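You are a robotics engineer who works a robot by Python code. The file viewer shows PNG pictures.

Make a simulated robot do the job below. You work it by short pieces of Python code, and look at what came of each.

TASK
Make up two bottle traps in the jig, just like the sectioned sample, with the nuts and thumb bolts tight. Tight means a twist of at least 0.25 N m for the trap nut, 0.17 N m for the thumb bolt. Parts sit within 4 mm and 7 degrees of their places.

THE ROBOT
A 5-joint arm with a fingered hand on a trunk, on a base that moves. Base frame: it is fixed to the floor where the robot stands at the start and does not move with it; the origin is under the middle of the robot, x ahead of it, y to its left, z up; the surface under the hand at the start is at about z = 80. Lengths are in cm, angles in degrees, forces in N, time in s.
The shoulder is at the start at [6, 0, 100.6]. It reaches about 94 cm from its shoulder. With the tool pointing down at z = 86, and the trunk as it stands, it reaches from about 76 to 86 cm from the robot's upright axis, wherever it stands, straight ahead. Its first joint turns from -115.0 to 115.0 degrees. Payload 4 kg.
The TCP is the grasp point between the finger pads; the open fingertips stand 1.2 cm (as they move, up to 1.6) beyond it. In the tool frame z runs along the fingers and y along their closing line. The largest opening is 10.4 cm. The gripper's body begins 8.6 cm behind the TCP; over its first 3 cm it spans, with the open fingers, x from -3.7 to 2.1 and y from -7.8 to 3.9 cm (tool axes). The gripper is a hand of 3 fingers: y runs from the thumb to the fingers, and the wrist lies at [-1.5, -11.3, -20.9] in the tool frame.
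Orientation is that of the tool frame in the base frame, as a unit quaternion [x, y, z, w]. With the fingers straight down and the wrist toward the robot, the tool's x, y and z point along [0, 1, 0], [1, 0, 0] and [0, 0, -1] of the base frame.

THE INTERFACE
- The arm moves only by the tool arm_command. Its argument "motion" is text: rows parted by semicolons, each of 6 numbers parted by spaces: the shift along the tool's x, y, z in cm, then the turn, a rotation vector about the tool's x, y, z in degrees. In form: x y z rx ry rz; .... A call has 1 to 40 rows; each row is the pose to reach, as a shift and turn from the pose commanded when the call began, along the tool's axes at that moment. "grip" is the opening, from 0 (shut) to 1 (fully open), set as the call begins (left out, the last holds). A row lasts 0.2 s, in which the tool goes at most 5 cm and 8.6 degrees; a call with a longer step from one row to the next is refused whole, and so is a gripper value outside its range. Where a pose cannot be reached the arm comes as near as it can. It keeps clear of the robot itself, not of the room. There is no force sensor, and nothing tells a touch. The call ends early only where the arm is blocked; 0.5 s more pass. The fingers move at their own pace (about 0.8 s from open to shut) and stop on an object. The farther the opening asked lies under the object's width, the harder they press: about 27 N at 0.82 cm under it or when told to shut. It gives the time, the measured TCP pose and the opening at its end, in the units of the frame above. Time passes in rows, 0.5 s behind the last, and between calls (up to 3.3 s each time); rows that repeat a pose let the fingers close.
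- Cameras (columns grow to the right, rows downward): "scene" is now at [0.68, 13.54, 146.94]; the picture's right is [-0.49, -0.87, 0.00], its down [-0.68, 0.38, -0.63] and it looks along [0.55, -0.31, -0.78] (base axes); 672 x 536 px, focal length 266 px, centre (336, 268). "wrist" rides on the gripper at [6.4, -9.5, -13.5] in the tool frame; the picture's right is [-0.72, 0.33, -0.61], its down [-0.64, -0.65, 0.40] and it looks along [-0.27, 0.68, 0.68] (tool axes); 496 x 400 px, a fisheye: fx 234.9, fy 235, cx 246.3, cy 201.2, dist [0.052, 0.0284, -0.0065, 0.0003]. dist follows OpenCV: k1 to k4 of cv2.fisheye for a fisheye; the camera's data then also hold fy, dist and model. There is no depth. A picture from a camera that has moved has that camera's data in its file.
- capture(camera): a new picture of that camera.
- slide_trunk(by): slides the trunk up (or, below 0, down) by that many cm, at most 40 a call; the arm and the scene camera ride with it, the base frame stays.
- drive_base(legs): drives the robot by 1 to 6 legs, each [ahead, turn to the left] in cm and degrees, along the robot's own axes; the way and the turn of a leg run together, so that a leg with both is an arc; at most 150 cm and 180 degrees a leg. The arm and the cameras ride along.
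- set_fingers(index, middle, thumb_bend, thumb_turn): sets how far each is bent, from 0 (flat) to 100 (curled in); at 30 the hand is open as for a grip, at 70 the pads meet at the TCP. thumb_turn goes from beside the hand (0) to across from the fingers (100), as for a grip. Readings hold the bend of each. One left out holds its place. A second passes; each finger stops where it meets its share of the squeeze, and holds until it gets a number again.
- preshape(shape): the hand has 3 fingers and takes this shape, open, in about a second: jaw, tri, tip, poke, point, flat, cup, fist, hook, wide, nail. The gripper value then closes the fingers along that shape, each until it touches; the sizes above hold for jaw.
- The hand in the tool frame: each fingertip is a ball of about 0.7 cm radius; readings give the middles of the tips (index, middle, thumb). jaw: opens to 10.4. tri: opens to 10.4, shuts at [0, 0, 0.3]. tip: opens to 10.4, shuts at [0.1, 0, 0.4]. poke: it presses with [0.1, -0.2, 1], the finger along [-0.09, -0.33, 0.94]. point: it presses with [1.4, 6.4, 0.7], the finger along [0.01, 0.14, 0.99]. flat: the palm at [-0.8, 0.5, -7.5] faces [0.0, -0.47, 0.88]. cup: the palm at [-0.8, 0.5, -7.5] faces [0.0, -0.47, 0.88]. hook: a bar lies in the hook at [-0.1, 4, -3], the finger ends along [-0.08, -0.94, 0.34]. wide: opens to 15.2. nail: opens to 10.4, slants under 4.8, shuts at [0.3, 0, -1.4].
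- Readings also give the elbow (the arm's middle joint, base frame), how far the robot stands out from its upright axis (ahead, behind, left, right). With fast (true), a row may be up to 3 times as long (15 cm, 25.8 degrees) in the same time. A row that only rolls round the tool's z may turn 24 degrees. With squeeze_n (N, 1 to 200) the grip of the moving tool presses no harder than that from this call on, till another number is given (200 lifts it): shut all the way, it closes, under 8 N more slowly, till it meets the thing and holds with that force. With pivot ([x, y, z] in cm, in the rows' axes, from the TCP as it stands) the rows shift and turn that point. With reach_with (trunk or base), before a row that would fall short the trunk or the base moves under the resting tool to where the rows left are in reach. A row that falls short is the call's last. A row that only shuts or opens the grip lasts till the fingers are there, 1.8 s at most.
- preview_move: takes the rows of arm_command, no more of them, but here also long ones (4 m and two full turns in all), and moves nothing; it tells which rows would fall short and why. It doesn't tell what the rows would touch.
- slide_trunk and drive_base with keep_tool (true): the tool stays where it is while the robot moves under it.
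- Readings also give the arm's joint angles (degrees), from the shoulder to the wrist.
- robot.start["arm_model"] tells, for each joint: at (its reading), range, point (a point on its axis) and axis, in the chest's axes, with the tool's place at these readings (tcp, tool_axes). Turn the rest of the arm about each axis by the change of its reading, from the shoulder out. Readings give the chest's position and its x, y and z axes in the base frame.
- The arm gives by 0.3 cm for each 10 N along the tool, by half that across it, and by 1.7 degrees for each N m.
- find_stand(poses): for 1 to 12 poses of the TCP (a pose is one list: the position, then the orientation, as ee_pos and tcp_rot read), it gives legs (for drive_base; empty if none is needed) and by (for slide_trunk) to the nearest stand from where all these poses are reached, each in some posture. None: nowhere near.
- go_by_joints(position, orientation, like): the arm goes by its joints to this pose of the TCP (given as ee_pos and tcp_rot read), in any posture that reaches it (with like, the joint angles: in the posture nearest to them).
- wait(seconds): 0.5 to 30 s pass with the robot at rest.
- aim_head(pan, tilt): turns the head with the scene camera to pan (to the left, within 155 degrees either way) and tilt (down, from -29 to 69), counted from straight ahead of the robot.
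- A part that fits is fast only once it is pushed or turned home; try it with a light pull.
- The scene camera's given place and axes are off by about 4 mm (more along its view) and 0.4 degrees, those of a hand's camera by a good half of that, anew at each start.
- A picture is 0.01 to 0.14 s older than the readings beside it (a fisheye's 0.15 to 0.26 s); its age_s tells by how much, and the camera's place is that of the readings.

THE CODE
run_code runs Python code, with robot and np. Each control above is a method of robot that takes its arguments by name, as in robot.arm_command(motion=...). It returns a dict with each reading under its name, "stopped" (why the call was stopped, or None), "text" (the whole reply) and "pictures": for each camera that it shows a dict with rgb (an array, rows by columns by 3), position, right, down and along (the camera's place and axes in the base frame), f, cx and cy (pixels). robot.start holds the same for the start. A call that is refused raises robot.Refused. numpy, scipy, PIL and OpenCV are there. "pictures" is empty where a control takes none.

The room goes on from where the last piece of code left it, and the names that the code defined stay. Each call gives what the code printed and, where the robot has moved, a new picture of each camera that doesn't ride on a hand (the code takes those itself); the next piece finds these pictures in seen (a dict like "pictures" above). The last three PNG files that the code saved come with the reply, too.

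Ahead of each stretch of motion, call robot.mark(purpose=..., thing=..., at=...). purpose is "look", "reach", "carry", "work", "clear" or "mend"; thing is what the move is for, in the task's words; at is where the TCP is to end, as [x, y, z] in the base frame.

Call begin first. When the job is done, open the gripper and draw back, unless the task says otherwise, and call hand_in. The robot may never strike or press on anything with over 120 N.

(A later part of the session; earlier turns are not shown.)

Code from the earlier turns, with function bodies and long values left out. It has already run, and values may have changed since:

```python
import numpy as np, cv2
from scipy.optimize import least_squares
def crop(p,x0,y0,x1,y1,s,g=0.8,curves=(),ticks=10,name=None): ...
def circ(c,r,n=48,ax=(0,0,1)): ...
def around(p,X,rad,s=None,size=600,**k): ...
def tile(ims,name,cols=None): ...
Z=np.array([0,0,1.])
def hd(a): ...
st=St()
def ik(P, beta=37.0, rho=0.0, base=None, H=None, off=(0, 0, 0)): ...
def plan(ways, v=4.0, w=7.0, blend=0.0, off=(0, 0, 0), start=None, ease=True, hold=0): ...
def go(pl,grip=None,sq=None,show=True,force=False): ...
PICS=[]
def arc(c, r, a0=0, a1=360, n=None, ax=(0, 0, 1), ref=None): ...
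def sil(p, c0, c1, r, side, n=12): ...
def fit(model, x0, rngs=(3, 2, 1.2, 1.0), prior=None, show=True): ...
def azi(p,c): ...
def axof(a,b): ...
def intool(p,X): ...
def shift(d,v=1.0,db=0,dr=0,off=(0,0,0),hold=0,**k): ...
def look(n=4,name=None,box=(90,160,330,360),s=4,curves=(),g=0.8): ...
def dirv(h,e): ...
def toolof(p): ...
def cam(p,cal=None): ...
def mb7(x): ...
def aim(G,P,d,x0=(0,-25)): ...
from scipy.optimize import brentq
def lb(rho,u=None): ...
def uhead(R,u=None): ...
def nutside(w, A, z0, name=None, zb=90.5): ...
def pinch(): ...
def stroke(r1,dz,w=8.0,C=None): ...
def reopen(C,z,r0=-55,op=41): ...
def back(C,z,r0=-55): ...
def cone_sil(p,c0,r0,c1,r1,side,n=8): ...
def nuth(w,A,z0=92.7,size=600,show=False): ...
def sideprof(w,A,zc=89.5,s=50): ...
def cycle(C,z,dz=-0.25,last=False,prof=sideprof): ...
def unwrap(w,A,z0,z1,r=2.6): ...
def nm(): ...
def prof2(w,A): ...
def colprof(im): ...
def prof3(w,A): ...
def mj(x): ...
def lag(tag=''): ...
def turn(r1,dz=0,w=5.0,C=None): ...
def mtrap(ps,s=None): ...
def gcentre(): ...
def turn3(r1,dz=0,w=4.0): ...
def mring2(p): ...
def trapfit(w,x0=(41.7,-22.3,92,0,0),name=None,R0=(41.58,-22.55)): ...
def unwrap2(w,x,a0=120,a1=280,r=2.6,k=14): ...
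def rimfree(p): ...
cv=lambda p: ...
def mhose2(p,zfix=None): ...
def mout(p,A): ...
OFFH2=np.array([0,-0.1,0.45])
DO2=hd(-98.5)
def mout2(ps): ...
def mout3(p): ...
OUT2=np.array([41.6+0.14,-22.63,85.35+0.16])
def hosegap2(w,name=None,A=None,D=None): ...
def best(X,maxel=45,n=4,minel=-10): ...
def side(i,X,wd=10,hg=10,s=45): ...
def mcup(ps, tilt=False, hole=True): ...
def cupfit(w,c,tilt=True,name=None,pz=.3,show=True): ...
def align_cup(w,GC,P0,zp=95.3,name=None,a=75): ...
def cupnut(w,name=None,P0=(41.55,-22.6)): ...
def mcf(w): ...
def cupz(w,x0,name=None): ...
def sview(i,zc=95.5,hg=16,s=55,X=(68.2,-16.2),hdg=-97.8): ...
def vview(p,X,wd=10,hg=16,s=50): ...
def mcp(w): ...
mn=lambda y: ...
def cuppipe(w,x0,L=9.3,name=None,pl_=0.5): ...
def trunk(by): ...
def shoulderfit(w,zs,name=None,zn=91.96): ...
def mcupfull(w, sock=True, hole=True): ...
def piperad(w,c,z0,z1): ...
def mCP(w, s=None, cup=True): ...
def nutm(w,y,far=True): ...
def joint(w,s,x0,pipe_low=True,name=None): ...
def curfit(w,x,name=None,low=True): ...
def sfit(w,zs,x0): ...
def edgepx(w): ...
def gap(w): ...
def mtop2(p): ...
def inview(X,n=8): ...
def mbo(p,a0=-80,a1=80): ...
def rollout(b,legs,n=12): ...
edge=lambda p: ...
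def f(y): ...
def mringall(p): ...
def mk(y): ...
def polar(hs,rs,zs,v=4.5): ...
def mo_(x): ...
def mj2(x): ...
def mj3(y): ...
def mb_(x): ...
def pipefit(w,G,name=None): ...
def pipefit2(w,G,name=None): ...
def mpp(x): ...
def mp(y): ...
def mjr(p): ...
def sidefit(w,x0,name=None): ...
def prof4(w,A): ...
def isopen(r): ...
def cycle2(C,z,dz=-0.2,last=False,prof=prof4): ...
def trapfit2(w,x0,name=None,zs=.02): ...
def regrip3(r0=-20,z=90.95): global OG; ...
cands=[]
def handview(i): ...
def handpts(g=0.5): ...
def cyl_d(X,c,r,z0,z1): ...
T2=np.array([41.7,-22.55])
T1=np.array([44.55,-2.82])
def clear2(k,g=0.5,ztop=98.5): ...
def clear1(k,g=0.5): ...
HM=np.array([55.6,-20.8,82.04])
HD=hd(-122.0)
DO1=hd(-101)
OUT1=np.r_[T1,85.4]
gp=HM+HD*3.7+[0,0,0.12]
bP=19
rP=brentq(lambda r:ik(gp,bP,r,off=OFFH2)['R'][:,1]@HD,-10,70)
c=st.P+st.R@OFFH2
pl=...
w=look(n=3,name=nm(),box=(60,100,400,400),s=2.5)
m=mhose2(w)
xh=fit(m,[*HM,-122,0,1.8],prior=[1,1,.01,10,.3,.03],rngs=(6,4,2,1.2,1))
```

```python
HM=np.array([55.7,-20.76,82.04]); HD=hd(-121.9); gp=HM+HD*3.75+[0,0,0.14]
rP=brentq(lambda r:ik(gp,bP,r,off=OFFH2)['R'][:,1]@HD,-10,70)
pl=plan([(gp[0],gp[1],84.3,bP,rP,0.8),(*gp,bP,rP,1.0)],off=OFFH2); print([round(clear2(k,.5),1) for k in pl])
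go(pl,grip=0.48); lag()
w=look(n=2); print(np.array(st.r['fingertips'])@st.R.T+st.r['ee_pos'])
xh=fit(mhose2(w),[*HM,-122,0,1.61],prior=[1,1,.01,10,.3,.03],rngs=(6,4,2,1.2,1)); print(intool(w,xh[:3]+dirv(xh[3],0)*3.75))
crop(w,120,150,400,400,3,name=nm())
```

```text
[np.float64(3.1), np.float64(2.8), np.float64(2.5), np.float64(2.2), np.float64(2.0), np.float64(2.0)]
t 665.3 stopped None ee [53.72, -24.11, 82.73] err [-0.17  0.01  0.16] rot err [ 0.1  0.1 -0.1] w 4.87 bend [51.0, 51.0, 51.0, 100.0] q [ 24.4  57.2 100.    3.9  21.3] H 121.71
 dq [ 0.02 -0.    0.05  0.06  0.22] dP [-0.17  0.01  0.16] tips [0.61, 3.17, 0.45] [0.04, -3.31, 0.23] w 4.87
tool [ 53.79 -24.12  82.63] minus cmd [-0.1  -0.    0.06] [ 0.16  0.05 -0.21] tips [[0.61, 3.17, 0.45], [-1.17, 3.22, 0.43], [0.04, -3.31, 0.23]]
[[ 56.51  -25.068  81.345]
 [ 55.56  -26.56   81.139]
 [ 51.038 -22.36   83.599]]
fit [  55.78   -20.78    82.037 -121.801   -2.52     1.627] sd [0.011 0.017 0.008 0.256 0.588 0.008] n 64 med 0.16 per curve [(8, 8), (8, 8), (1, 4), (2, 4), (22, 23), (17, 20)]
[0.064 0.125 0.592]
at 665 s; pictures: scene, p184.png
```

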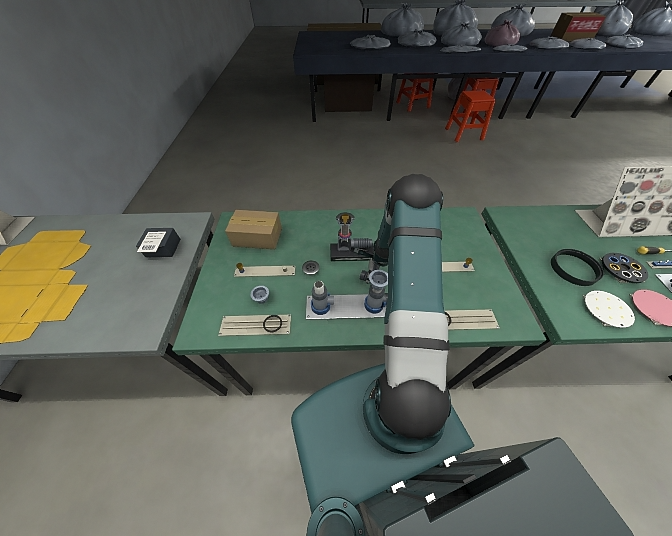

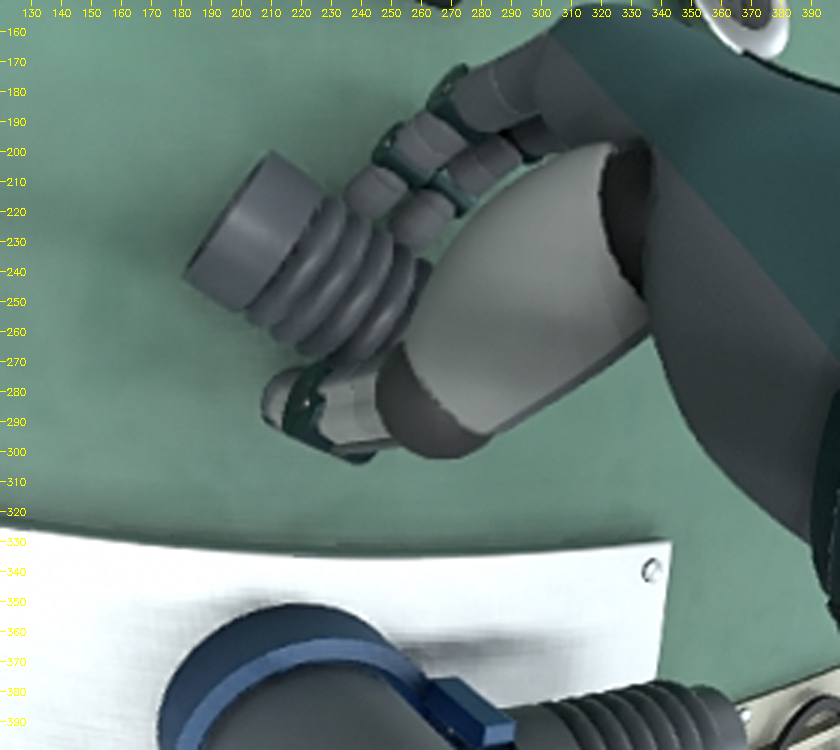

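```python
go(shift(st.R@np.array([0,0.1,0.2]),v=0.5),show=False)
go(shift((0,0,0)),grip=0.0,sq=27); print(st.r['fingertips'])
w=look(n=3)
m=mhose2(w); xh=fit(m,[*HM,-122,0,1.61],prior=[1,1,.02,10,1,.03],rngs=(6,4,2,1.2,1)); Pt,Rt=toolof(w)
GH=dict(c=intool(w,xh[:3]),d=Rt.T@dirv(xh[3],xh[4])); print(GH, GH['c']+GH['d']*3.75)
around(w,[54.5,-22.5,82],6,size=800,curves=[k[1][0] for k in m(xh)],name=nm())
```

```text
t 666.9 stopped None ee [53.88, -24.16, 82.36] err [-0.05 -0.05  0.01] rot err [ 0.1  0.1 -0.1] w 3.35 bend [57.0, 57.0, 56.0, 100.0] q [24.4 57.5 99.8  3.8 21.3] H 121.71
[[0.62, 2.25, 0.46], [-1.1, 2.39, 0.36], [-0.01, -2.64, 0.31]]
tool [ 53.83 -24.13  82.32] minus cmd [-0.1  -0.01 -0.03] [ 0.11  0.14 -0.19] tips [[0.62, 2.25, 0.46], [-1.1, 2.39, 0.36], [-0.01, -2.64, 0.31]]
fit [  55.523  -20.717   81.92  -122.074    0.129    1.633] sd [0.009 0.016 0.034 0.206 0.443 0.007] n 65 med 0.12 per curve [(8, 8), (8, 8), (1, 4), (3, 4), (20, 23), (19, 20)]
{'c': array([ 3.696, -0.222,  0.971]), 'd': array([-0.992, -0.001, -0.126])} [-0.024 -0.225  0.498]
at 667 s; pictures: scene, p185.png
```

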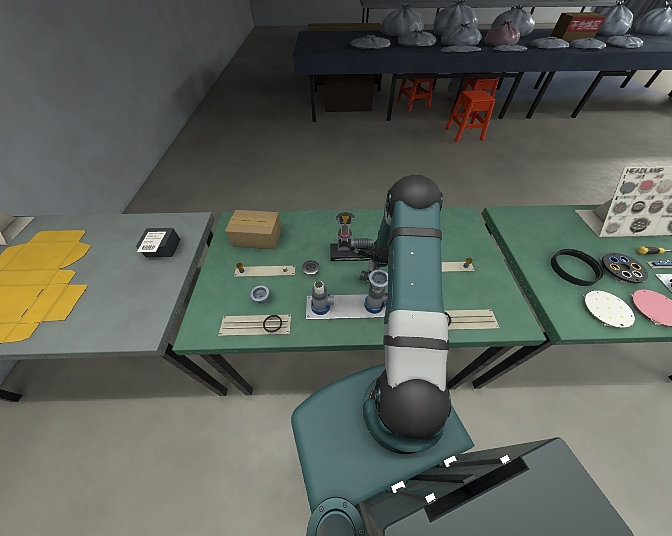

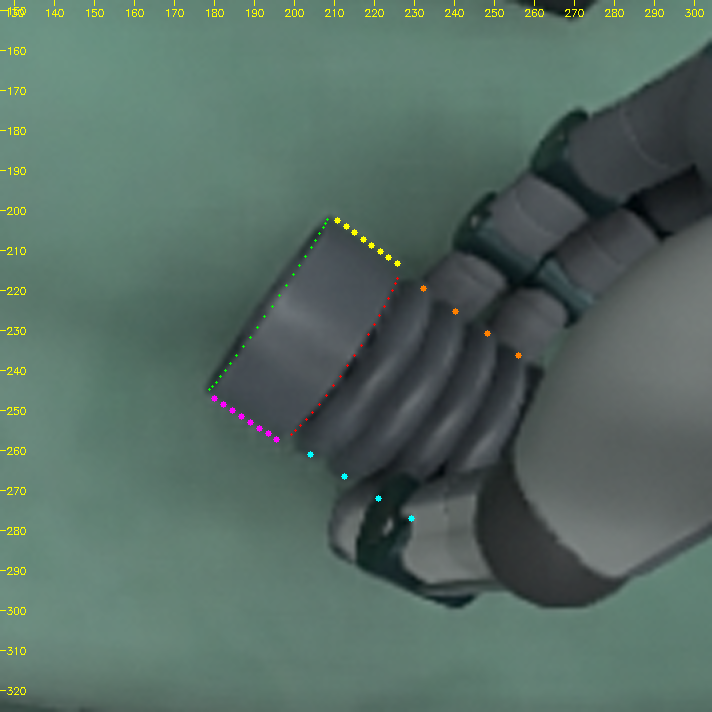

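```python
def hosepts(k):
    c=k['P']+k['R']@GH['c']; d=k['R']@GH['d']
    return np.vstack([circ(c+d*s,2.04,n=16,ax=d) for s in np.linspace(0,7.8,7)])
def hclear(k):
    X=hosepts(k)
    o=min(cyl_d(X,T2,3.63,80,83.3).min(),cyl_d(X,T2,2.8,80,92).min(),cyl_d(X,T2,3.39,96,98.5).min())
    return o,cyl_d(X,T1,2.8,80,92).min(),X[:,2].min()
DO1=hd(-100.5); OUT1=np.r_[T1,85.4]; OUT2_,DO2_=OUT2,DO2; OUT2,DO2=OUT1,DO1
P=OUT1+DO1*6.0+[0,0,0.0]; (b2,r2),cost=aim(GH,P,DO1,x0=(30,13)); print(b2,r2,cost)
c=st.P+st.R@GH['c']
pl=plan([(c[0],c[1],c[2]+2.5,bP,rP,1.5),(55,-13,87,22,18,3.5),(49,-9.0,86.5,b2-4,r2+1,3),(*P,b2,r2,1.5)],off=GH['c'],blend=2)
print(len(pl),[(round(clear2(k,.35),1),round(clear1(k,.35),1),*np.round(hclear(k),1)) for k in pl],[k['ok'] for k in pl])
```

```text
39.2765222060028 11.497394860954733 4.0322656251905066e-18
12 [(np.float64(2.0), np.float64(13.0), np.float64(5.2), np.float64(16.4), np.float64(80.3)), (np.float64(2.3), np.float64(13.3), np.float64(5.2), np.float64(16.4), np.float64(81.3)), (np.float64(2.7), np.float64(12.4), np.float64(5.1), np.float64(15.0), np.float64(82.9)), (np.float64(2.6), np.float64(10.4), np.float64(5.3), np.float64(12.2), np.float64(84.0)), (np.float64(2.6), np.float64(8.5), np.float64(5.8), np.float64(9.4), np.float64(84.8)), (np.float64(1.7), np.float64(6.5), np.float64(4.9), np.float64(6.6), np.float64(84.7)), (np.float64(1.1), np.float64(5.2), np.float64(4.2), np.float64(4.2), np.float64(84.5)), (np.float64(1.1), np.float64(5.1), np.float64(3.6), np.float64(3.1), np.float64(84.2)), (np.float64(1.2), np.float64(5.6), np.float64(3.1), np.float64(2.9), np.float64(83.9)), (np.float64(1.6), np.float64(5.5), np.float64(2.7), np.float64(3.0), np.float64(83.6)), (np.float64(2.0), np.float64(5.2), np.float64(2.6), np.float64(3.2), np.float64(83.4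)), (np.float64(2.0), np.float64(5.2), np.float64(2.5), np.float64(3.2), np.float64(83.4))] [True, True, True, True, True, True, True, True, True, True, True, True]
at 667 s; pictures: none, as the robot has not moved
```

```python
pl=plan([(c[0],c[1],c[2]+2.5,bP,rP,1.5),(56,-12,87,22,18,3.5),(50,-7.8,86.5,b2-5,r2+1,3),(*P,b2,r2,1.5)],off=GH['c'],blend=2)
print(len(pl),np.array([(clear2(k,.35),clear1(k,.35),*hclear(k)) for k in pl]).min(0))
robot.mark(purpose='carry',thing='hose',at=[43.4,-10.0,85.9])
go(pl)
w=look(n=3,name=nm(),box=(80,120,330,370),s=3.5)
```

```text
13 [ 1.698  4.43   2.498  2.264 80.26 ]
t 670.0 stopped None ee [42.95, -12.38, 85.89] err [-0.02  0.1  -0.01] rot err [-0.  -0.   0.1] w 2.9 bend [59.0, 57.0, 58.0, 100.0] q [ 11.4  47.8 136.9 -43.9  11.4] H 121.71
tool [ 42.95 -12.41  85.89] minus cmd [-0.02  0.08 -0.01] [-0.07  0.05  0.16] tips [[0.63, 2.1, 0.28], [-1.01, 2.41, 0.45], [-0.6, -2.67, 0.3]]
at 670 s; pictures: scene, p186.png
```

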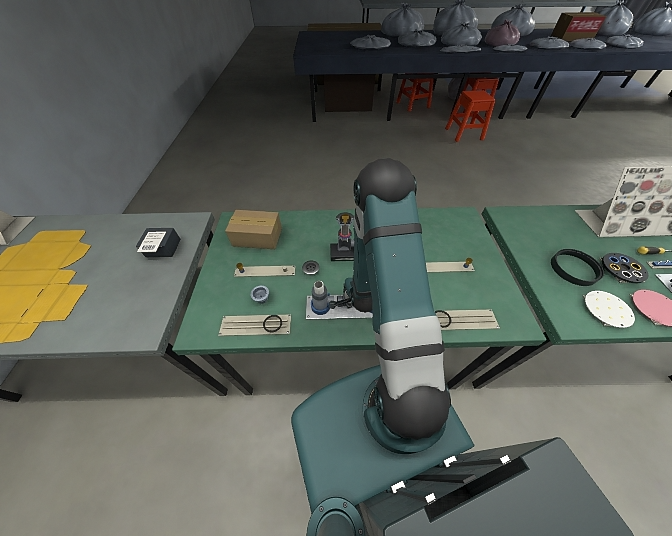

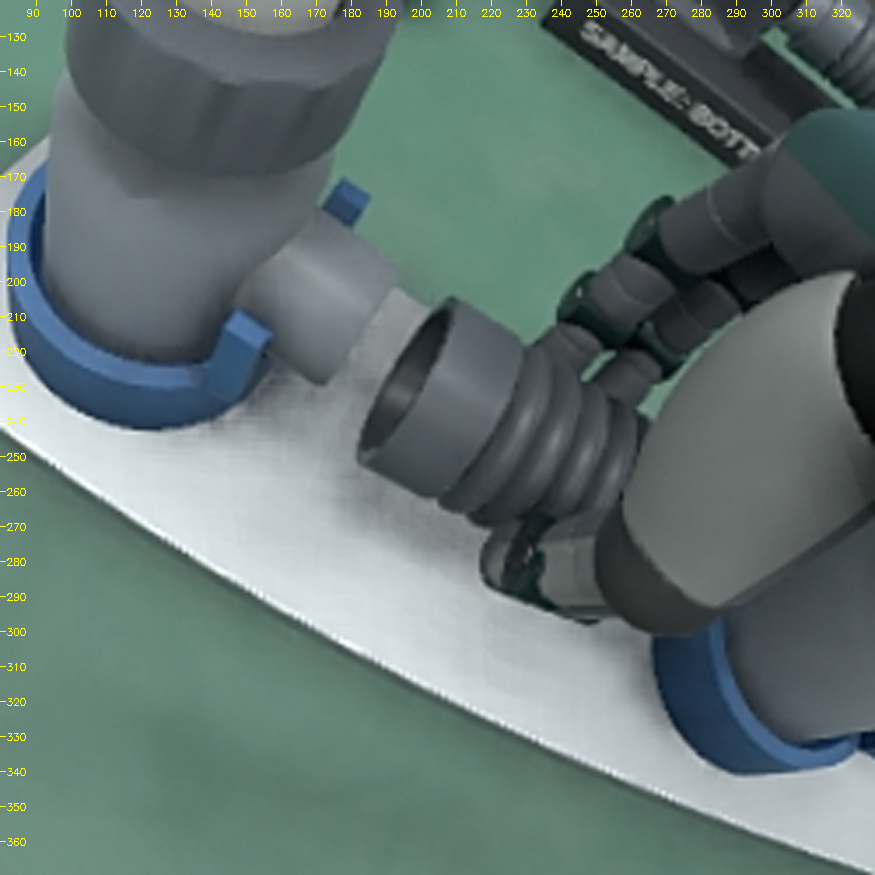

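```python
Pt,Rt=toolof(w); c=Pt+Rt@GH['c']; d=Rt@GH['d']
def mhose3(p):
    def m(x):
        c=np.array(x[:3]); d=dirv(x[3],x[4]); ref=p['position']-c
        return [(p,sil(p,c+d*.2,c+d*1.45,2.038,s,8),'rgb',0) for s in (1,-1)]+[(p,sil(p,c+d*2.05,c+d*2.85,1.93,s,2),'rgb',0) for s in (1,-1)]+[(p,arc(c,2.038,110,250,ax=d,ref=ref),'rgb',0),(p,arc(c,x[6],-70,70,ax=d,ref=ref),'L',1),(p,arc(c,x[6],110,250,ax=d,ref=ref),'L',1),(p,arc(c+d*x[5],2.038,-70,70,ax=d,ref=ref),'L',-1)]
    return m
m=mhose3(w); xh=fit(m,[*(c+[0,0,.8]),-100,-15,1.62,1.8],prior=[1,1,1,10,10,.02,.1],rngs=(6,4,2,1.2,1))
dd=dirv(xh[3],xh[4]); G2=dict(c=intool(w,xh[:3]),d=Rt.T@dd); print(G2,[ (G2['c']+G2['d']*s).round(2) for s in (3.2,3.75,4.3)],st.r['fingertips'])
def mo4(p):
    def m(x):
        a=np.array([x[0],x[1],x[2]]); d=hd(x[3]); ref=p['position']-a; az=azi(p,a)
        return [(p,sil(p,a+d*3.6,a+d*4.8,1.59,s,8),'rgb',0) for s in (1,-1)]+[(p,arc(a+d*x[4],1.59,-70,70,ax=d,ref=ref),'rgb',0),(p,sil(p,a+Z*0.5,a+Z*2.4,2.78,-1),'rgb',0),(p,sil(p,a-Z*1.5,a+Z*1.5,2.78,1),'rgb',0),
                (p,arc(a+Z*6.56,2.603,az+120,az+240),'L',-1),(p,arc(a+Z*6.56,1.6,az+140,az+220),'L',-1),(p,arc(a+Z*(6.56-2.33),2.603,az+110,az+250),'L',1)]
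    return m
mo=mo4(w); xo=fit(mo,[44.55,-2.82,85.4,-100.5,5.05],prior=[1,1,.3,10,.1],rngs=(6,4,2,1.2,1))
around(w,[43.8,-6.5,86.5],7.5,size=1000,curves=[k[1][0] for k in m(xh)+mo(xo)],name=nm())
```

```text
fit [ 42.971  -8.85   85.67  -93.136  -3.209   1.601   2.009] sd [0.014 0.005 0.022 0.1   0.111 0.007 0.015] n 109 med 0.1 per curve [(8, 8), (8, 8), (0, 2), (2, 2), (23, 23), (19, 23), (23, 23), (19, 23)]
{'c': array([ 3.451, -0.625,  0.636]), 'd': array([-0.99 ,  0.123, -0.065])} [array([ 0.28, -0.23,  0.43]), array([-0.26, -0.16,  0.39]), array([-0.81, -0.1 ,  0.36])] [[0.63, 2.1, 0.28], [-1.01, 2.41, 0.45], [-0.6, -2.67, 0.3]]
fit [ 44.582  -2.769  85.339 -98.395   4.973] sd [0.035 0.016 0.044 0.276 0.024] n 113 med 0.3 per curve [(8, 8), (8, 8), (22, 23), (11, 12), (7, 12), (18, 20), (13, 13), (21, 23)]
at 670 s; pictures: p187.png
```

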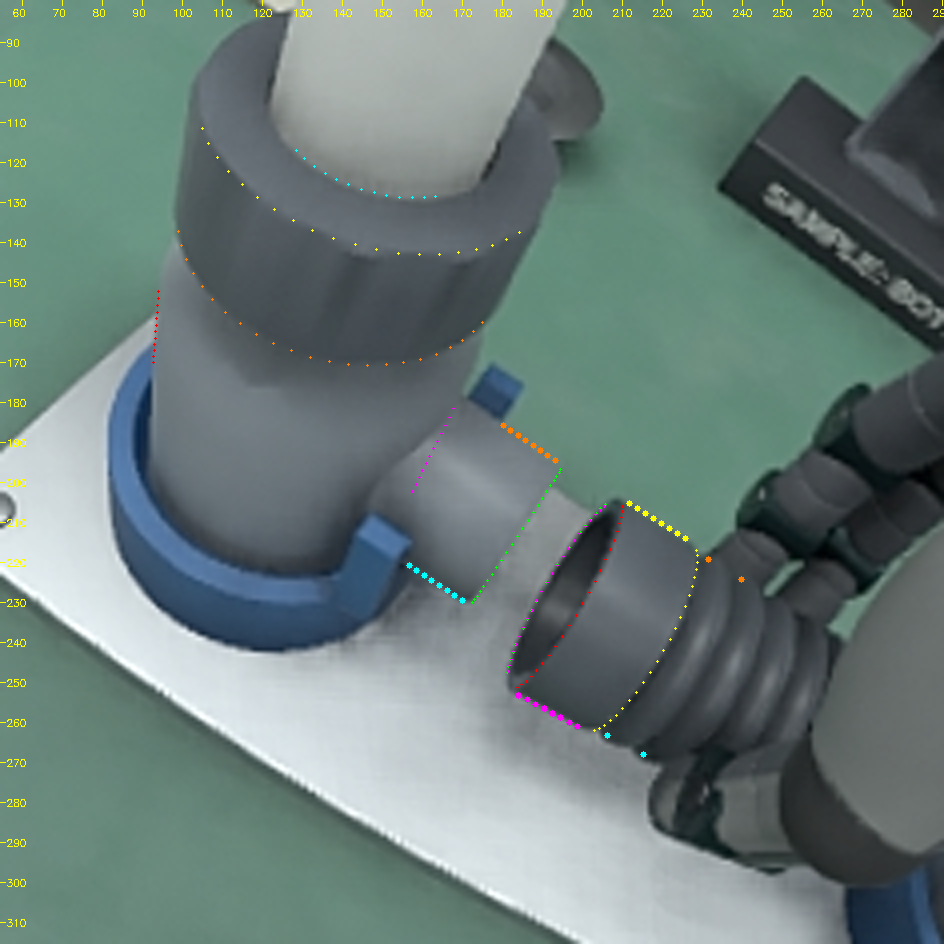

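```python
GH=G2; OUT1=np.array([xo[0],xo[1],85.38]); DO1=hd(xo[3]); OUT2,DO2=OUT1,DO1
def aim2(G,P,d,b0=33,wb=0.05):
    def f(y):
        e=ik(P,y[0],y[1],off=G['c'])['R']@G['d']-d; return np.r_[np.degrees(e),wb*(y[0]-b0)]
    s=least_squares(f,[b0,15]); e=np.linalg.norm(s.fun[:3]); return s.x,e
for L in (5.6,5.0,4.2,3.3):
    P=OUT1+DO1*L
    for wb in (0.0,0.08):
        (b,r),e=aim2(GH,P,DO1,wb=wb); k=ik(P,b,r,off=GH['c']); print(L,wb,round(b,1),round(r,1),round(e,2),k['q'].round(),round(clear2(k,.35),1),round(clear1(k,.35),1))
```

```text
5.6 0.0 -9.6 15.4 0.0 [ 11.  54. 100.  35.  15.] 4.2 4.6
5.6 0.08 1.7 15.5 1.5 [ 11.  49. 111.  19.  16.] 2.7 4.6
5.0 0.0 -8.7 16.2 0.0 [ 10.  54. 101.  34.  16.] 4.6 4.0
5.0 0.08 0.9 16.3 1.4 [ 10.  49. 110.  20.  16.] 3.4 4.3
4.2 0.0 -7.8 17.2 0.0 [  9.  53. 101.  33.  17.] 5.2 3.3
4.2 0.08 0.1 17.3 1.28 [  9.  50. 109.  21.  17.] 4.2 3.5
3.3 0.0 -6.9 18.4 0.0 [  8.  53. 102.  32.  18.] 5.9 2.4
3.3 0.08 -0.6 18.4 1.17 [  8.  50. 108.  22.  18.] 5.1 2.5
at 670 s; pictures: none, as the robot has not moved
```

```python
def hose_way(Ls,v=0.5,dz=0,side=0,wb=0.05):
    ways=[]
    for L in Ls:
        P=OUT1+DO1*L+[0,0,dz]+side*np.cross(Z,DO1); (b,rho),e=aim2(GH,P,DO1,wb=wb); ways.append((*P,b,rho,v))
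    return ways
wy=hose_way([5.55],v=1.0); print(wy)
c=st.P+st.R@GH['c']
mid=(0.5*(c+wy[0][:3])+DO1*0.1)
pl=plan([(*mid,0.5*(st.beta+wy[0][3]),0.5*(st.rho+wy[0][4]),1.0)]+wy,off=GH['c'],w=6,blend=0.1)
print(len(pl),np.array([(clear2(k,.35),clear1(k,.35),*hclear(k),(handpts(.35)@k['R'].T+k['P'])[:,2].min()) for k in pl]).min(0))
go(pl)
w=look(n=3,name=nm(),box=(60,80,330,370),s=3.2)
```

```text
[(np.float64(43.77161510507343), np.float64(-8.2596676883363), np.float64(85.38), np.float64(-4.290329781125995), np.float64(15.579400290262996), 1.0)]
10 [ 1.36   4.657  2.393  2.67  83.1   82.205]
t 672.5 stopped None ee [43.63, -11.83, 85.55] err [-0.03 -0.01  0.03] rot err [-0.   0.   0.1] w 2.91 bend [59.0, 59.0, 56.0, 100.0] q [ 10.8  51.8 104.9  27.7  15.3] H 121.71
tool [ 43.63 -11.81  85.5 ] minus cmd [-0.03  0.01 -0.02] [0.06 0.14 0.21] tips [[0.57, 2.22, 0.41], [-1.13, 2.18, 0.27], [0.0, -2.57, 0.34]]
at 673 s; pictures: scene, p188.png
```

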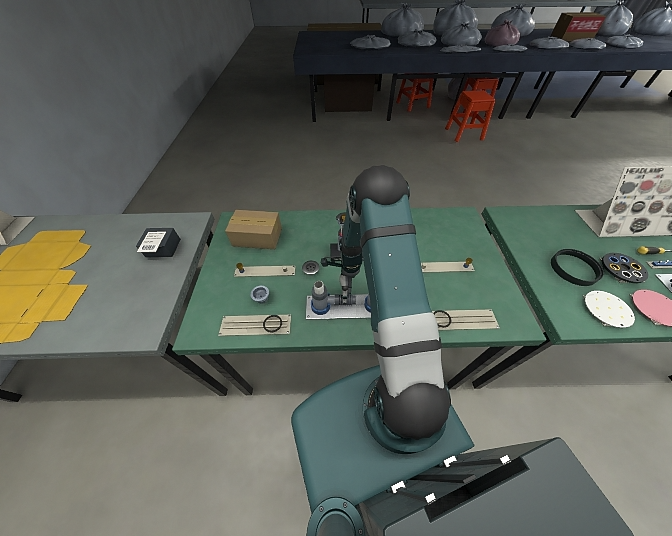

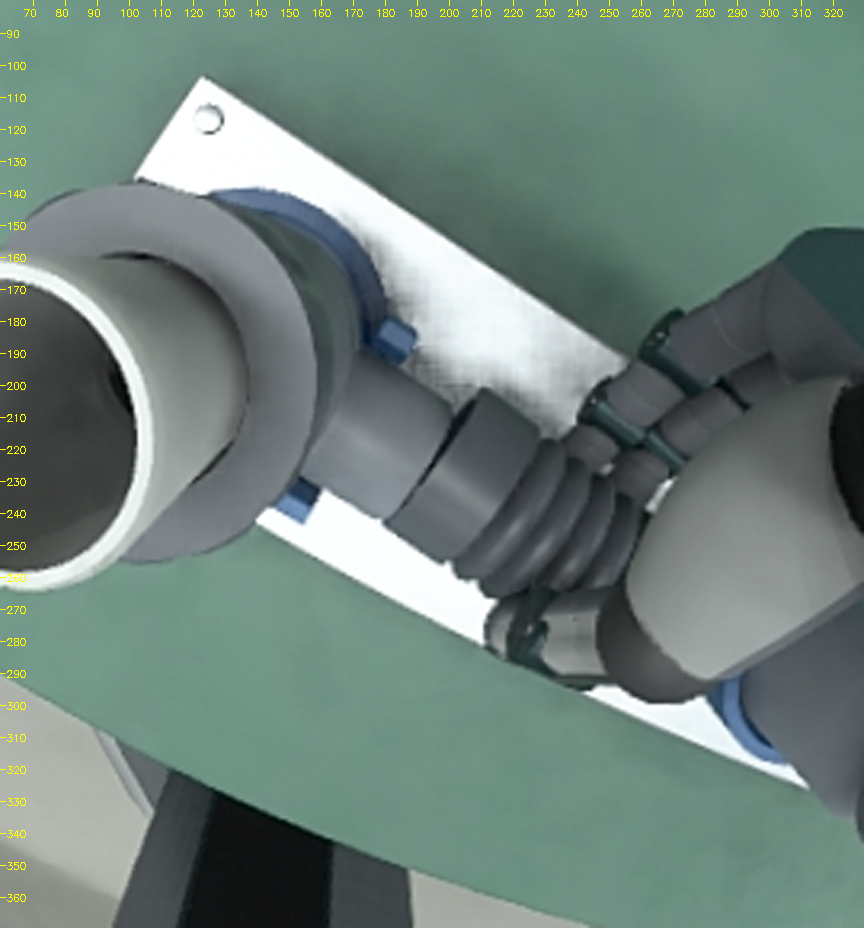

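```python
Pt,Rt=toolof(w)
G0=dict(c=np.array([3.65,-0.25,0.7]),d=np.array([-0.997,0.0,-0.075])); c=Pt+Rt@G0['c']; d=Rt@G0['d']
def mhose4(p):
    def m(x):
        c=np.array(x[:3]); d=dirv(x[3],x[4]); ref=p['position']-c
        return [(p,sil(p,c+d*.2,c+d*1.45,2.038,s,8),'rgb',0) for s in (1,-1)]+[(p,sil(p,c+d*2.05,c+d*2.85,1.93,s,2),'rgb',0) for s in (1,-1)]+[(p,arc(c,2.03,-75,75,ax=d,ref=ref),'L',0),(p,arc(c+d*x[5],2.038,-70,70,ax=d,ref=ref),'L',-1)]
    return m
m=mhose4(w); xh=fit(m,[*c,np.degrees(np.arctan2(d[1],d[0])),np.degrees(np.arcsin(d[2])),1.61],prior=[1,1,.1,10,5,.005],rngs=(5,3,2,1.2,1))
dd=dirv(xh[3],xh[4]); G3=dict(c=intool(w,xh[:3]),d=Rt.T@dd); print(G3,[ (G3['c']+G3['d']*s).round(2) for s in (3.2,3.75,4.3)],st.r['fingertips'])
def mo5(p):
    def m(x):
        a=np.array([x[0],x[1],x[2]]); d=hd(x[3]); ref=p['position']-a; az=azi(p,a)
        return [(p,sil(p,a+d*3.0,a+d*4.7,1.59,s,8),'rgb',0) for s in (1,-1)]+[(p,arc(a+d*x[4],1.59,-70,10,ax=d,ref=ref),'rgb',0),
                (p,arc(a+Z*6.56,2.603,-180,40),'rgb',0)]
    return m
mo=mo5(w); xo=fit(mo,[*OUT1,-98.4,4.98],prior=[1,1,.02,10,.03],rngs=(6,4,2,1.2,1))
e=xh[:3]-xo[:3]; D=hd(xo[3]); print('along',e@D,'side',e@np.cross(Z,D),'dz',e[2])
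around(w,[43.8,-7.5,86.5],6,size=1000,curves=[k[1][0] for k in m(xh)+mo(xo)],name=nm())
```

```text
fit [  44.071   -7.991   84.941 -102.59     4.868    1.725] sd [0.007 0.011 0.027 0.123 0.347 0.006] n 61 med 0.1 per curve [(8, 8), (8, 8), (1, 2), (2, 2), (19, 25), (17, 23)]
{'c': array([ 3.801, -0.156,  0.776]), 'd': array([-0.996,  0.001, -0.088])} [array([ 0.61, -0.15,  0.5 ]), array([ 0.07, -0.15,  0.45]), array([-0.48, -0.15,  0.4 ])] [[0.57, 2.22, 0.41], [-1.13, 2.18, 0.27], [0.0, -2.57, 0.34]]
fit [  44.708   -2.846   85.459 -100.462    4.984] sd [0.006 0.004 0.036 0.107 0.009] n 64 med 0.16 per curve [(8, 8), (8, 8), (12, 13), (31, 36)]
along 5.175235681220569 side 0.3077538906333544 dz -0.5176504847042764
at 673 s; pictures: p189.png
```

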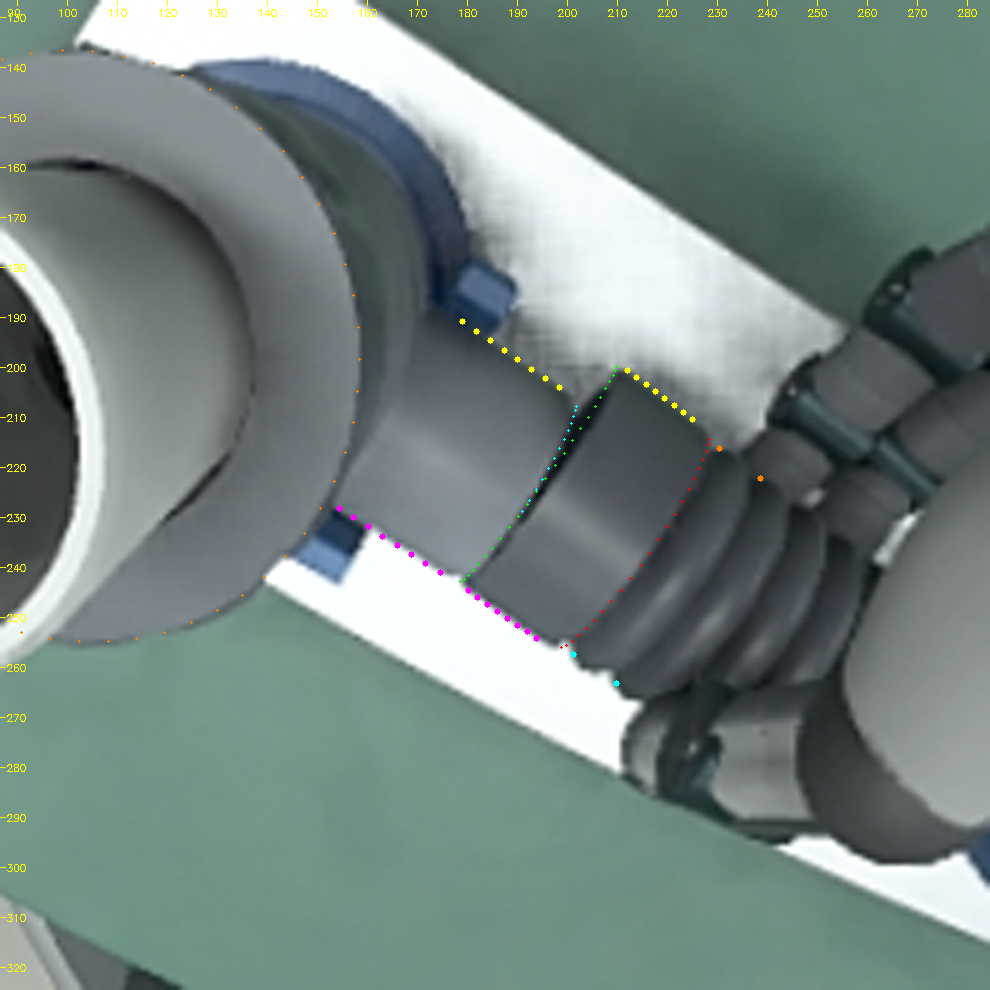

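```python
GH=G3; OUT1=np.array([xo[0],xo[1],85.40]); DO1=hd(-100.0); OUT2,DO2=OUT1,DO1
for L in (5.5,4.4,3.3):
    P=OUT1+DO1*L
    for b0,wb in ((20,0.0),(0,0.05),(10,0.1),(15,1)):
        (b,r),e=aim2(GH,P,DO1,b0=b0,wb=wb); k=ik(P,b,r,off=GH['c']); print(L,wb,round(b,1),round(r,1),round(e,2),k['q'].round(),round(clear2(k,.35),1),round(clear1(k,.35),1))
```

```text
5.5 0.0 25.6 11.5 0.0 [ 11.  45. 129. -19.  11.] 1.7 4.9
5.5 0.05 23.0 11.6 0.38 [ 11.  44. 128. -15.  12.] 1.6 4.9
5.5 0.1 20.8 11.7 0.71 [ 11.  44. 126. -11.  12.] 1.6 5.0
5.5 1 15.2 12.0 1.57 [ 11.  45. 122.  -2.  12.] 1.7 5.0
4.4 0.0 22.1 13.0 0.0 [ 10.  45. 127. -13.  13.] 2.6 3.9
4.4 0.05 20.4 13.1 0.29 [ 10.  45. 126. -11.  13.] 2.6 4.0
4.4 0.1 19.1 13.1 0.52 [ 10.  45. 125.  -8.  13.] 2.6 4.0
4.4 1 15.2 13.3 1.21 [ 10.  45. 122.  -2.  13.] 2.7 4.0
3.3 0.0 19.5 14.4 0.0 [  8.  45. 124.  -9.  14.] 3.6 3.0
3.3 0.05 18.3 14.5 0.23 [  8.  45. 124.  -7.  15.] 3.6 3.0
3.3 0.1 17.6 14.5 0.38 [  8.  45. 123.  -6.  15.] 3.6 3.1
3.3 1 15.2 14.7 0.86 [  8.  45. 121.  -2.  15.] 3.7 3.1
at 673 s; pictures: none, as the robot has not moved
```

```python
def hose_way(Ls,v=0.5,dz=0,side=0,b0=18,wb=0.5):
    ways=[]
    for L in Ls:
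        P=OUT1+DO1*L+[0,0,dz]+side*np.cross(Z,DO1); (b,rho),e=aim2(GH,P,DO1,b0=b0,wb=wb); ways.append((*P,b,rho,v))
    return ways
wy=hose_way([5.55],v=0.6)
c=st.P+st.R@GH['c']; print(c,wy)
pl=plan([(*(c+DO1*0.3+[0,0,.1]),st.beta+4,st.rho-0.6,0.5)]+wy,off=GH['c'],w=6,blend=0.1)
go(pl)
def hosecheck(w,name=None,L0=None):
    Pt,Rt=toolof(w); c=Pt+Rt@GH['c']; d=Rt@GH['d']
    m=mhose4(w); xh=fit(m,[*c,np.degrees(np.arctan2(d[1],d[0])),np.degrees(np.arcsin(d[2])),1.7],prior=[1,1,.05,10,3,.02],rngs=(5,3,2,1.2,1))
    dd=dirv(xh[3],xh[4]); G=dict(c=intool(w,xh[:3]),d=Rt.T@dd); print(G,(G['c']+G['d']*3.75).round(2),st.r['fingertips'])
    Lm=min(4.7,(xh[:3]-OUT1)@DO1-0.3)
    def mo(x):
        a=np.array(x[:3]); d=hd(x[3]); p=w; az=azi(p,a)
        return [(p,sil(p,a+d*3.1,a+d*max(Lm,3.2),1.59,s,8),'rgb',0) for s in (1,-1)]+[(p,arc(a+Z*6.56,2.603,az-120,az+120),'rgb',0),(p,arc(a+Z*6.56,2.603,az+130,az+230),'L',-1),(p,arc(a+Z*(6.56-2.33),2.603,az+140,az+220),'L',1)]
    xo=fit(mo,[*OUT1,-100],prior=[1,1,.02,3],rngs=(5,3,2,1.2,1))
    e=xh[:3]-xo[:3]; D=hd(xo[3]); print('along %.2f side %.2f dz %.2f'%(e@D,e@np.cross(Z,D),e[2]),'hose dir',xh[3:5].round(1))
    if name: around(w,[43.8,-6.5,87],7,size=1000,curves=[k[1][0] for k in m(xh)+mo(xo)],name=name)
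    return G,xh,xo
w=look(n=3); G,xh,xo=hosecheck(w,nm())
```

```text
[44.117 -8.003 84.959] [(np.float64(43.74418758422954), np.float64(-8.311651419107005), np.float64(85.4), np.float64(18.64541041603714), np.float64(11.771705262591986), 0.6)]
t 674.2 stopped None ee [43.35, -12.17, 85.87] err [ 0.02 -0.02  0.03] rot err [-0.1  0.  -0.2] w 2.91 bend [59.0, 59.0, 56.0, 100.0] q [ 11.   44.6 124.7  -7.9  11.9] H 121.71
tool [ 43.3  -12.15  85.85] minus cmd [-0.03  0.    0.01] [ 0.    0.09 -0.1 ] tips [[0.57, 2.22, 0.41], [-1.13, 2.18, 0.27], [0.0, -2.57, 0.34]]
fit [  43.723   -8.431   85.36  -103.192    9.406    1.849] sd [0.013 0.017 0.051 0.267 0.525 0.012] n 71 med 0.19 per curve [(8, 8), (8, 8), (1, 2), (2, 2), (25, 25), (21, 23)]
{'c': array([ 3.681, -0.112,  0.807]), 'd': array([-0.974, -0.091, -0.209])} [ 0.03 -0.45  0.02] [[0.57, 2.22, 0.41], [-1.13, 2.18, 0.27], [0.0, -2.57, 0.34]]
fit [ 44.558  -2.857  85.395 -99.891] sd [0.005 0.007 0.015 0.127] n 68 med 0.2 per curve [(7, 8), (8, 8), (28, 40), (16, 16), (5, 13)]
along 5.63 side 0.14 dz -0.04 hose dir [-103.2    9.4]
at 674 s; pictures: scene, p190.png
```

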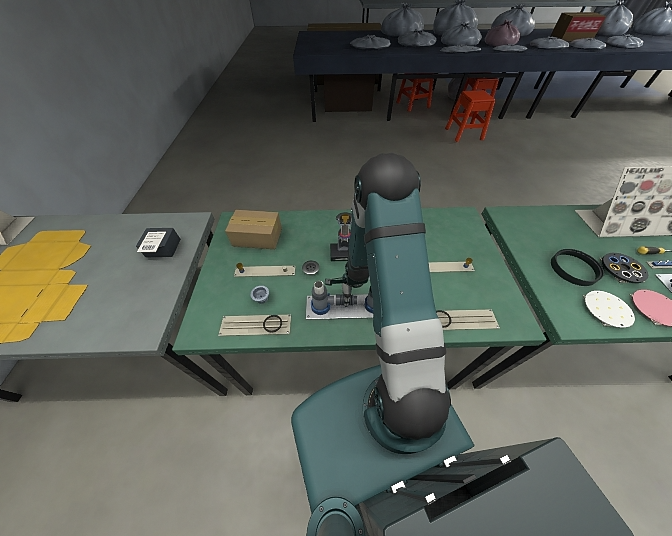

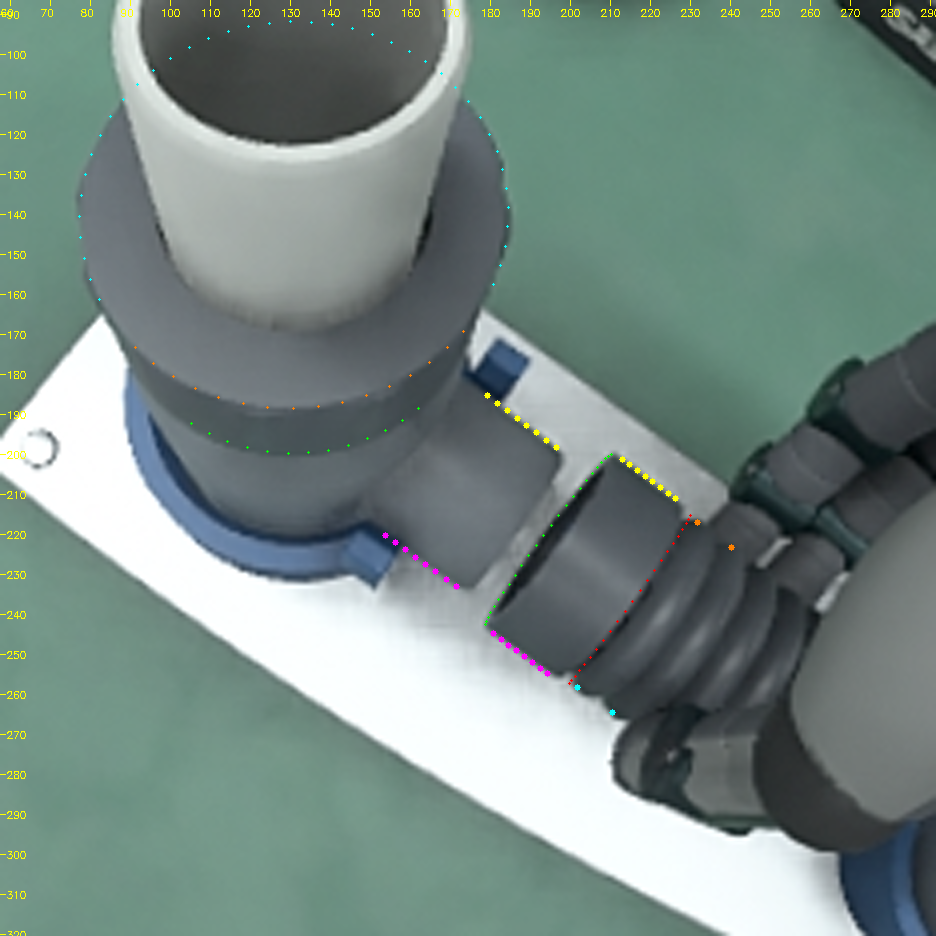

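```python
def mhose4(p):
    def m(x):
        c=np.array(x[:3]); d=dirv(x[3],x[4]); ref=p['position']-c
        return [(p,sil(p,c+d*.2,c+d*1.45,2.038,s,8),'rgb',0) for s in (1,-1)]+[(p,sil(p,c+d*2.05,c+d*2.85,1.93,s,2),'rgb',0) for s in (1,-1)]+[(p,arc(c,2.01,-50,50,ax=d,ref=ref),'L',1),(p,arc(c,2.03,120,240,ax=d,ref=ref),'L',1),(p,arc(c+d*x[5],2.038,-70,70,ax=d,ref=ref),'L',-1)]
    return m
Pt,Rt=toolof(w); c=Pt+Rt@GH['c']; d=Rt@GH['d']
m=mhose4(w); xh=fit(m,[*c,np.degrees(np.arctan2(d[1],d[0])),-2,1.62],prior=[1,1,.05,10,5,.01],rngs=(2,1.5,1.2,1))
dd=dirv(xh[3],xh[4]); G=dict(c=intool(w,xh[:3]),d=Rt.T@dd); print(G,(G['c']+G['d']*3.75).round(2),st.r['fingertips'])
e=xh[:3]-xo[:3]; D=hd(xo[3]); print('along %.2f side %.2f dz %.2f'%(e@D,e@np.cross(Z,D),e[2]),'hose dir',xh[3:5].round(1))
around(w,xh[:3],4,size=900,curves=[k[1][0] for k in m(xh)],name=nm())
```

```text
fit [  43.712   -8.414   85.418 -101.107    1.578    1.621] sd [0.006 0.004 0.02  0.141 0.093 0.004] n 78 med 0.11 per curve [(8, 8), (8, 8), (0, 2), (2, 2), (16, 16), (20, 20), (18, 23)]
{'c': array([ 3.699, -0.145,  0.758]), 'd': array([-0.996, -0.013, -0.093])} [-0.03 -0.2   0.41] [[0.57, 2.22, 0.41], [-1.13, 2.18, 0.27], [0.0, -2.57, 0.34]]
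along 5.62 side 0.12 dz 0.02 hose dir [-101.1    1.6]
at 674 s; pictures: p191.png
```

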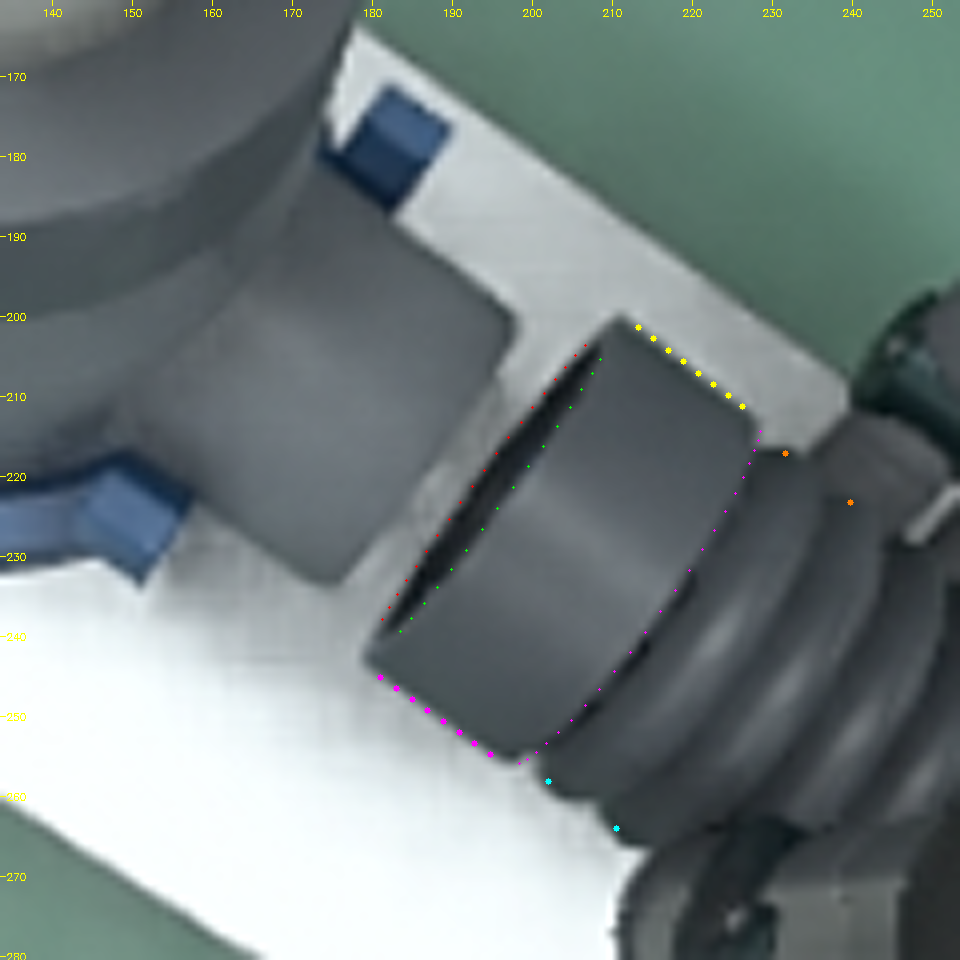

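```python
robot.mark(purpose='work',thing='hose',at=[43.6,-9.9,85.9])
go(plan(hose_way([5.25,4.2],v=0.45,side=-0.11,dz=-0.03),off=GH['c'],blend=0.1)); lag(); print(st.r['fingertips'])
def hosecheck(w,name=None):
    Pt,Rt=toolof(w); c=Pt+Rt@GH['c']; d=Rt@GH['d']
    def m(x):
        p=w; c=np.array(x[:3]); d=dirv(x[3],x[4]); ref=p['position']-c
        return [(p,sil(p,c+d*.2,c+d*1.45,2.038,s,8),'rgb',0) for s in (1,-1)]+[(p,arc(c,2.01,-70,70,ax=d,ref=ref),'rgb',0),(p,arc(c+d*1.62,2.038,-70,70,ax=d,ref=ref),'L',-1)]
    xh=fit(m,[*c,np.degrees(np.arctan2(d[1],d[0])),np.degrees(np.arcsin(d[2]))],prior=[1,1,.05,10,1],rngs=(4,3,2,1.2,1),show=False)
    dd=dirv(xh[3],xh[4]); G=dict(c=intool(w,xh[:3]),d=Rt.T@dd); print(G)
    xt=trapfit3(w); v=axof(xt[3],xt[4])[:,2]; a=xt[:3]-v*6.56
    e=xh[:3]-a; D=DO1; print('top',xt[:3].round(2),'axis',v.round(3),'along %.2f side %.2f dz %.2f'%(e@D,e@np.cross(Z,D),e[2]),'hose dir',xh[3:5].round(1))
    if name: around(w,[43.8,-5.5,87],7,size=1000,curves=[k[1][0] for k in m(xh)+mt3(w)(xt)],name=name)
    return G,xh,xt
def mt3(p):
    def m(x):
        c=np.array(x[:3]); v=axof(x[3],x[4])[:,2]; az=azi(p,c)
        return [(p,arc(c,2.603,az-110,az-50,ax=v),'rgb',0),(p,arc(c,2.603,az+50,az+110,ax=v),'rgb',0),(p,arc(c,2.603,az+130,az+230,ax=v),'L',-1),(p,arc(c-v*2.33,2.603,az+140,az+220,ax=v),'L',1),(p,sil(p,c-v*4,c-v*8,2.78,1),'rgb',0)]
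    return m
def trapfit3(p): return fit(mt3(p),[*OUT1[:2],91.96,0,0],prior=[1,1,.02,2,2],rngs=(5,3,2,1.2,1),show=False)
w=look(n=3); G,xh,xt=hosecheck(w,nm())
```

```text
t 675.8 stopped None ee [43.37, -10.73, 85.76] err [-0.1   0.07 -0.01] rot err [ 0.1 -0.3  0.1] w 2.91 bend [59.0, 59.0, 56.0, 100.0] q [  9.2  44.8 124.3  -7.8  13.4] H 121.71
 dq [-0.06  0.05  0.05 -0.4  -0.05] dP [-0.1   0.07 -0.01] tips [0.57, 2.22, 0.41] [0.0, -2.57, 0.34] w 2.91
[[0.57, 2.22, 0.41], [-1.13, 2.18, 0.27], [0.0, -2.57, 0.34]]
tool [ 43.45 -10.8   85.78] minus cmd [-0.02  0.    0.01] [-0.   -0.23  0.08] tips [[0.57, 2.22, 0.41], [-1.13, 2.18, 0.27], [0.0, -2.57, 0.34]]
{'c': array([ 3.741, -0.12 ,  0.749]), 'd': array([-0.999,  0.014, -0.041])}
top [44.52 -2.78 92.1 ] axis [0.02  0.025 0.999] along 4.11 side 0.20 dz -0.16 hose dir [-100.3   -2.3]
at 676 s; pictures: scene, p192.png
```

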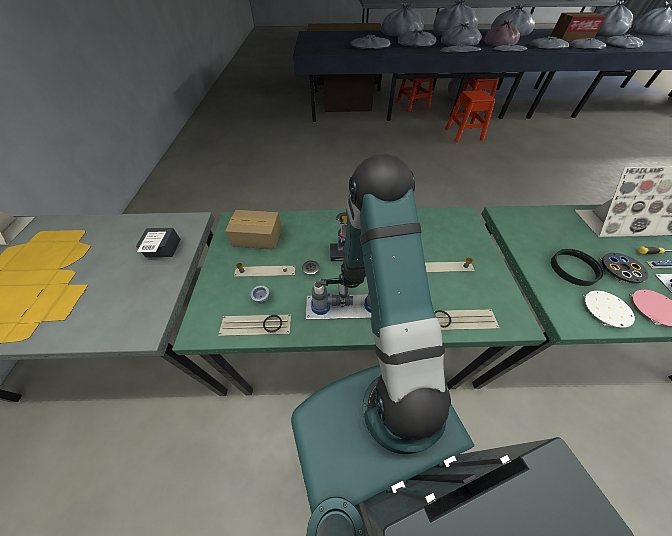

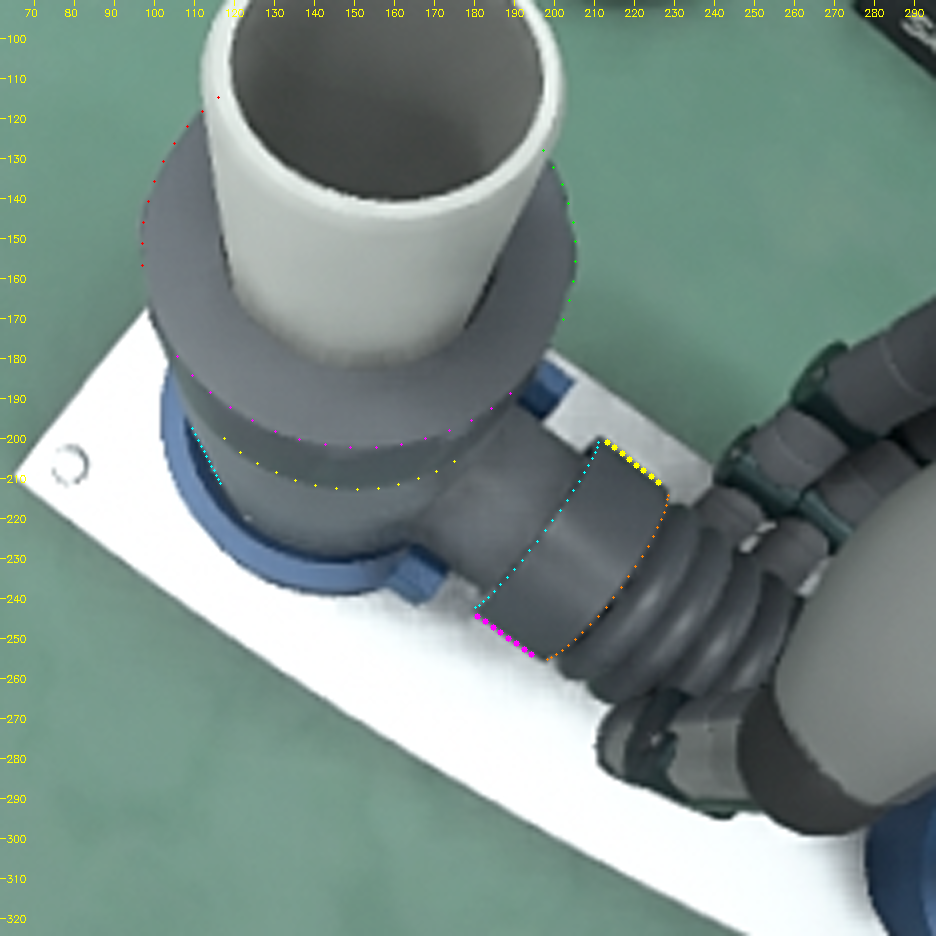

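```python
go(plan(hose_way([3.6,3.2],v=0.4,side=-0.15,dz=-0.02),off=GH['c'],blend=0.1,hold=1)); lag(); print(st.r['fingertips'])
w=look(n=3); G,xh,xt=hosecheck(w,nm()); wpush=w
```

```text
t 677.1 stopped None ee [43.56, -9.95, 85.83] err [-0.05 -0.13  0.07] rot err [-0.   0.  -0.1] w 2.91 bend [59.0, 59.0, 58.0, 100.0] q [  8.1  45.  123.6  -6.6  14.6] H 121.71
 dq [ 0.1   0.09 -0.14  0.22 -0.07] dP [-0.05 -0.13  0.07] tips [0.54, 2.18, 0.39] [-0.05, -2.63, 0.28] w 2.91
[[0.54, 2.18, 0.39], [-1.13, 2.32, 0.32], [-0.05, -2.63, 0.28]]
tool [43.57 -9.93 85.75] minus cmd [-0.04 -0.12 -0.  ] [-0.01  0.11 -0.02] tips [[0.54, 2.18, 0.39], [-1.13, 2.32, 0.32], [-0.05, -2.63, 0.28]]
{'c': array([ 3.755, -0.223,  0.737]), 'd': array([-0.998,  0.063, -0.018])}
top [44.52 -2.71 91.96] axis [0.024 0.028 0.999] along 3.27 side 0.11 dz 0.03 hose dir [-98.1  -4.7]
at 677 s; pictures: scene, p193.png
```

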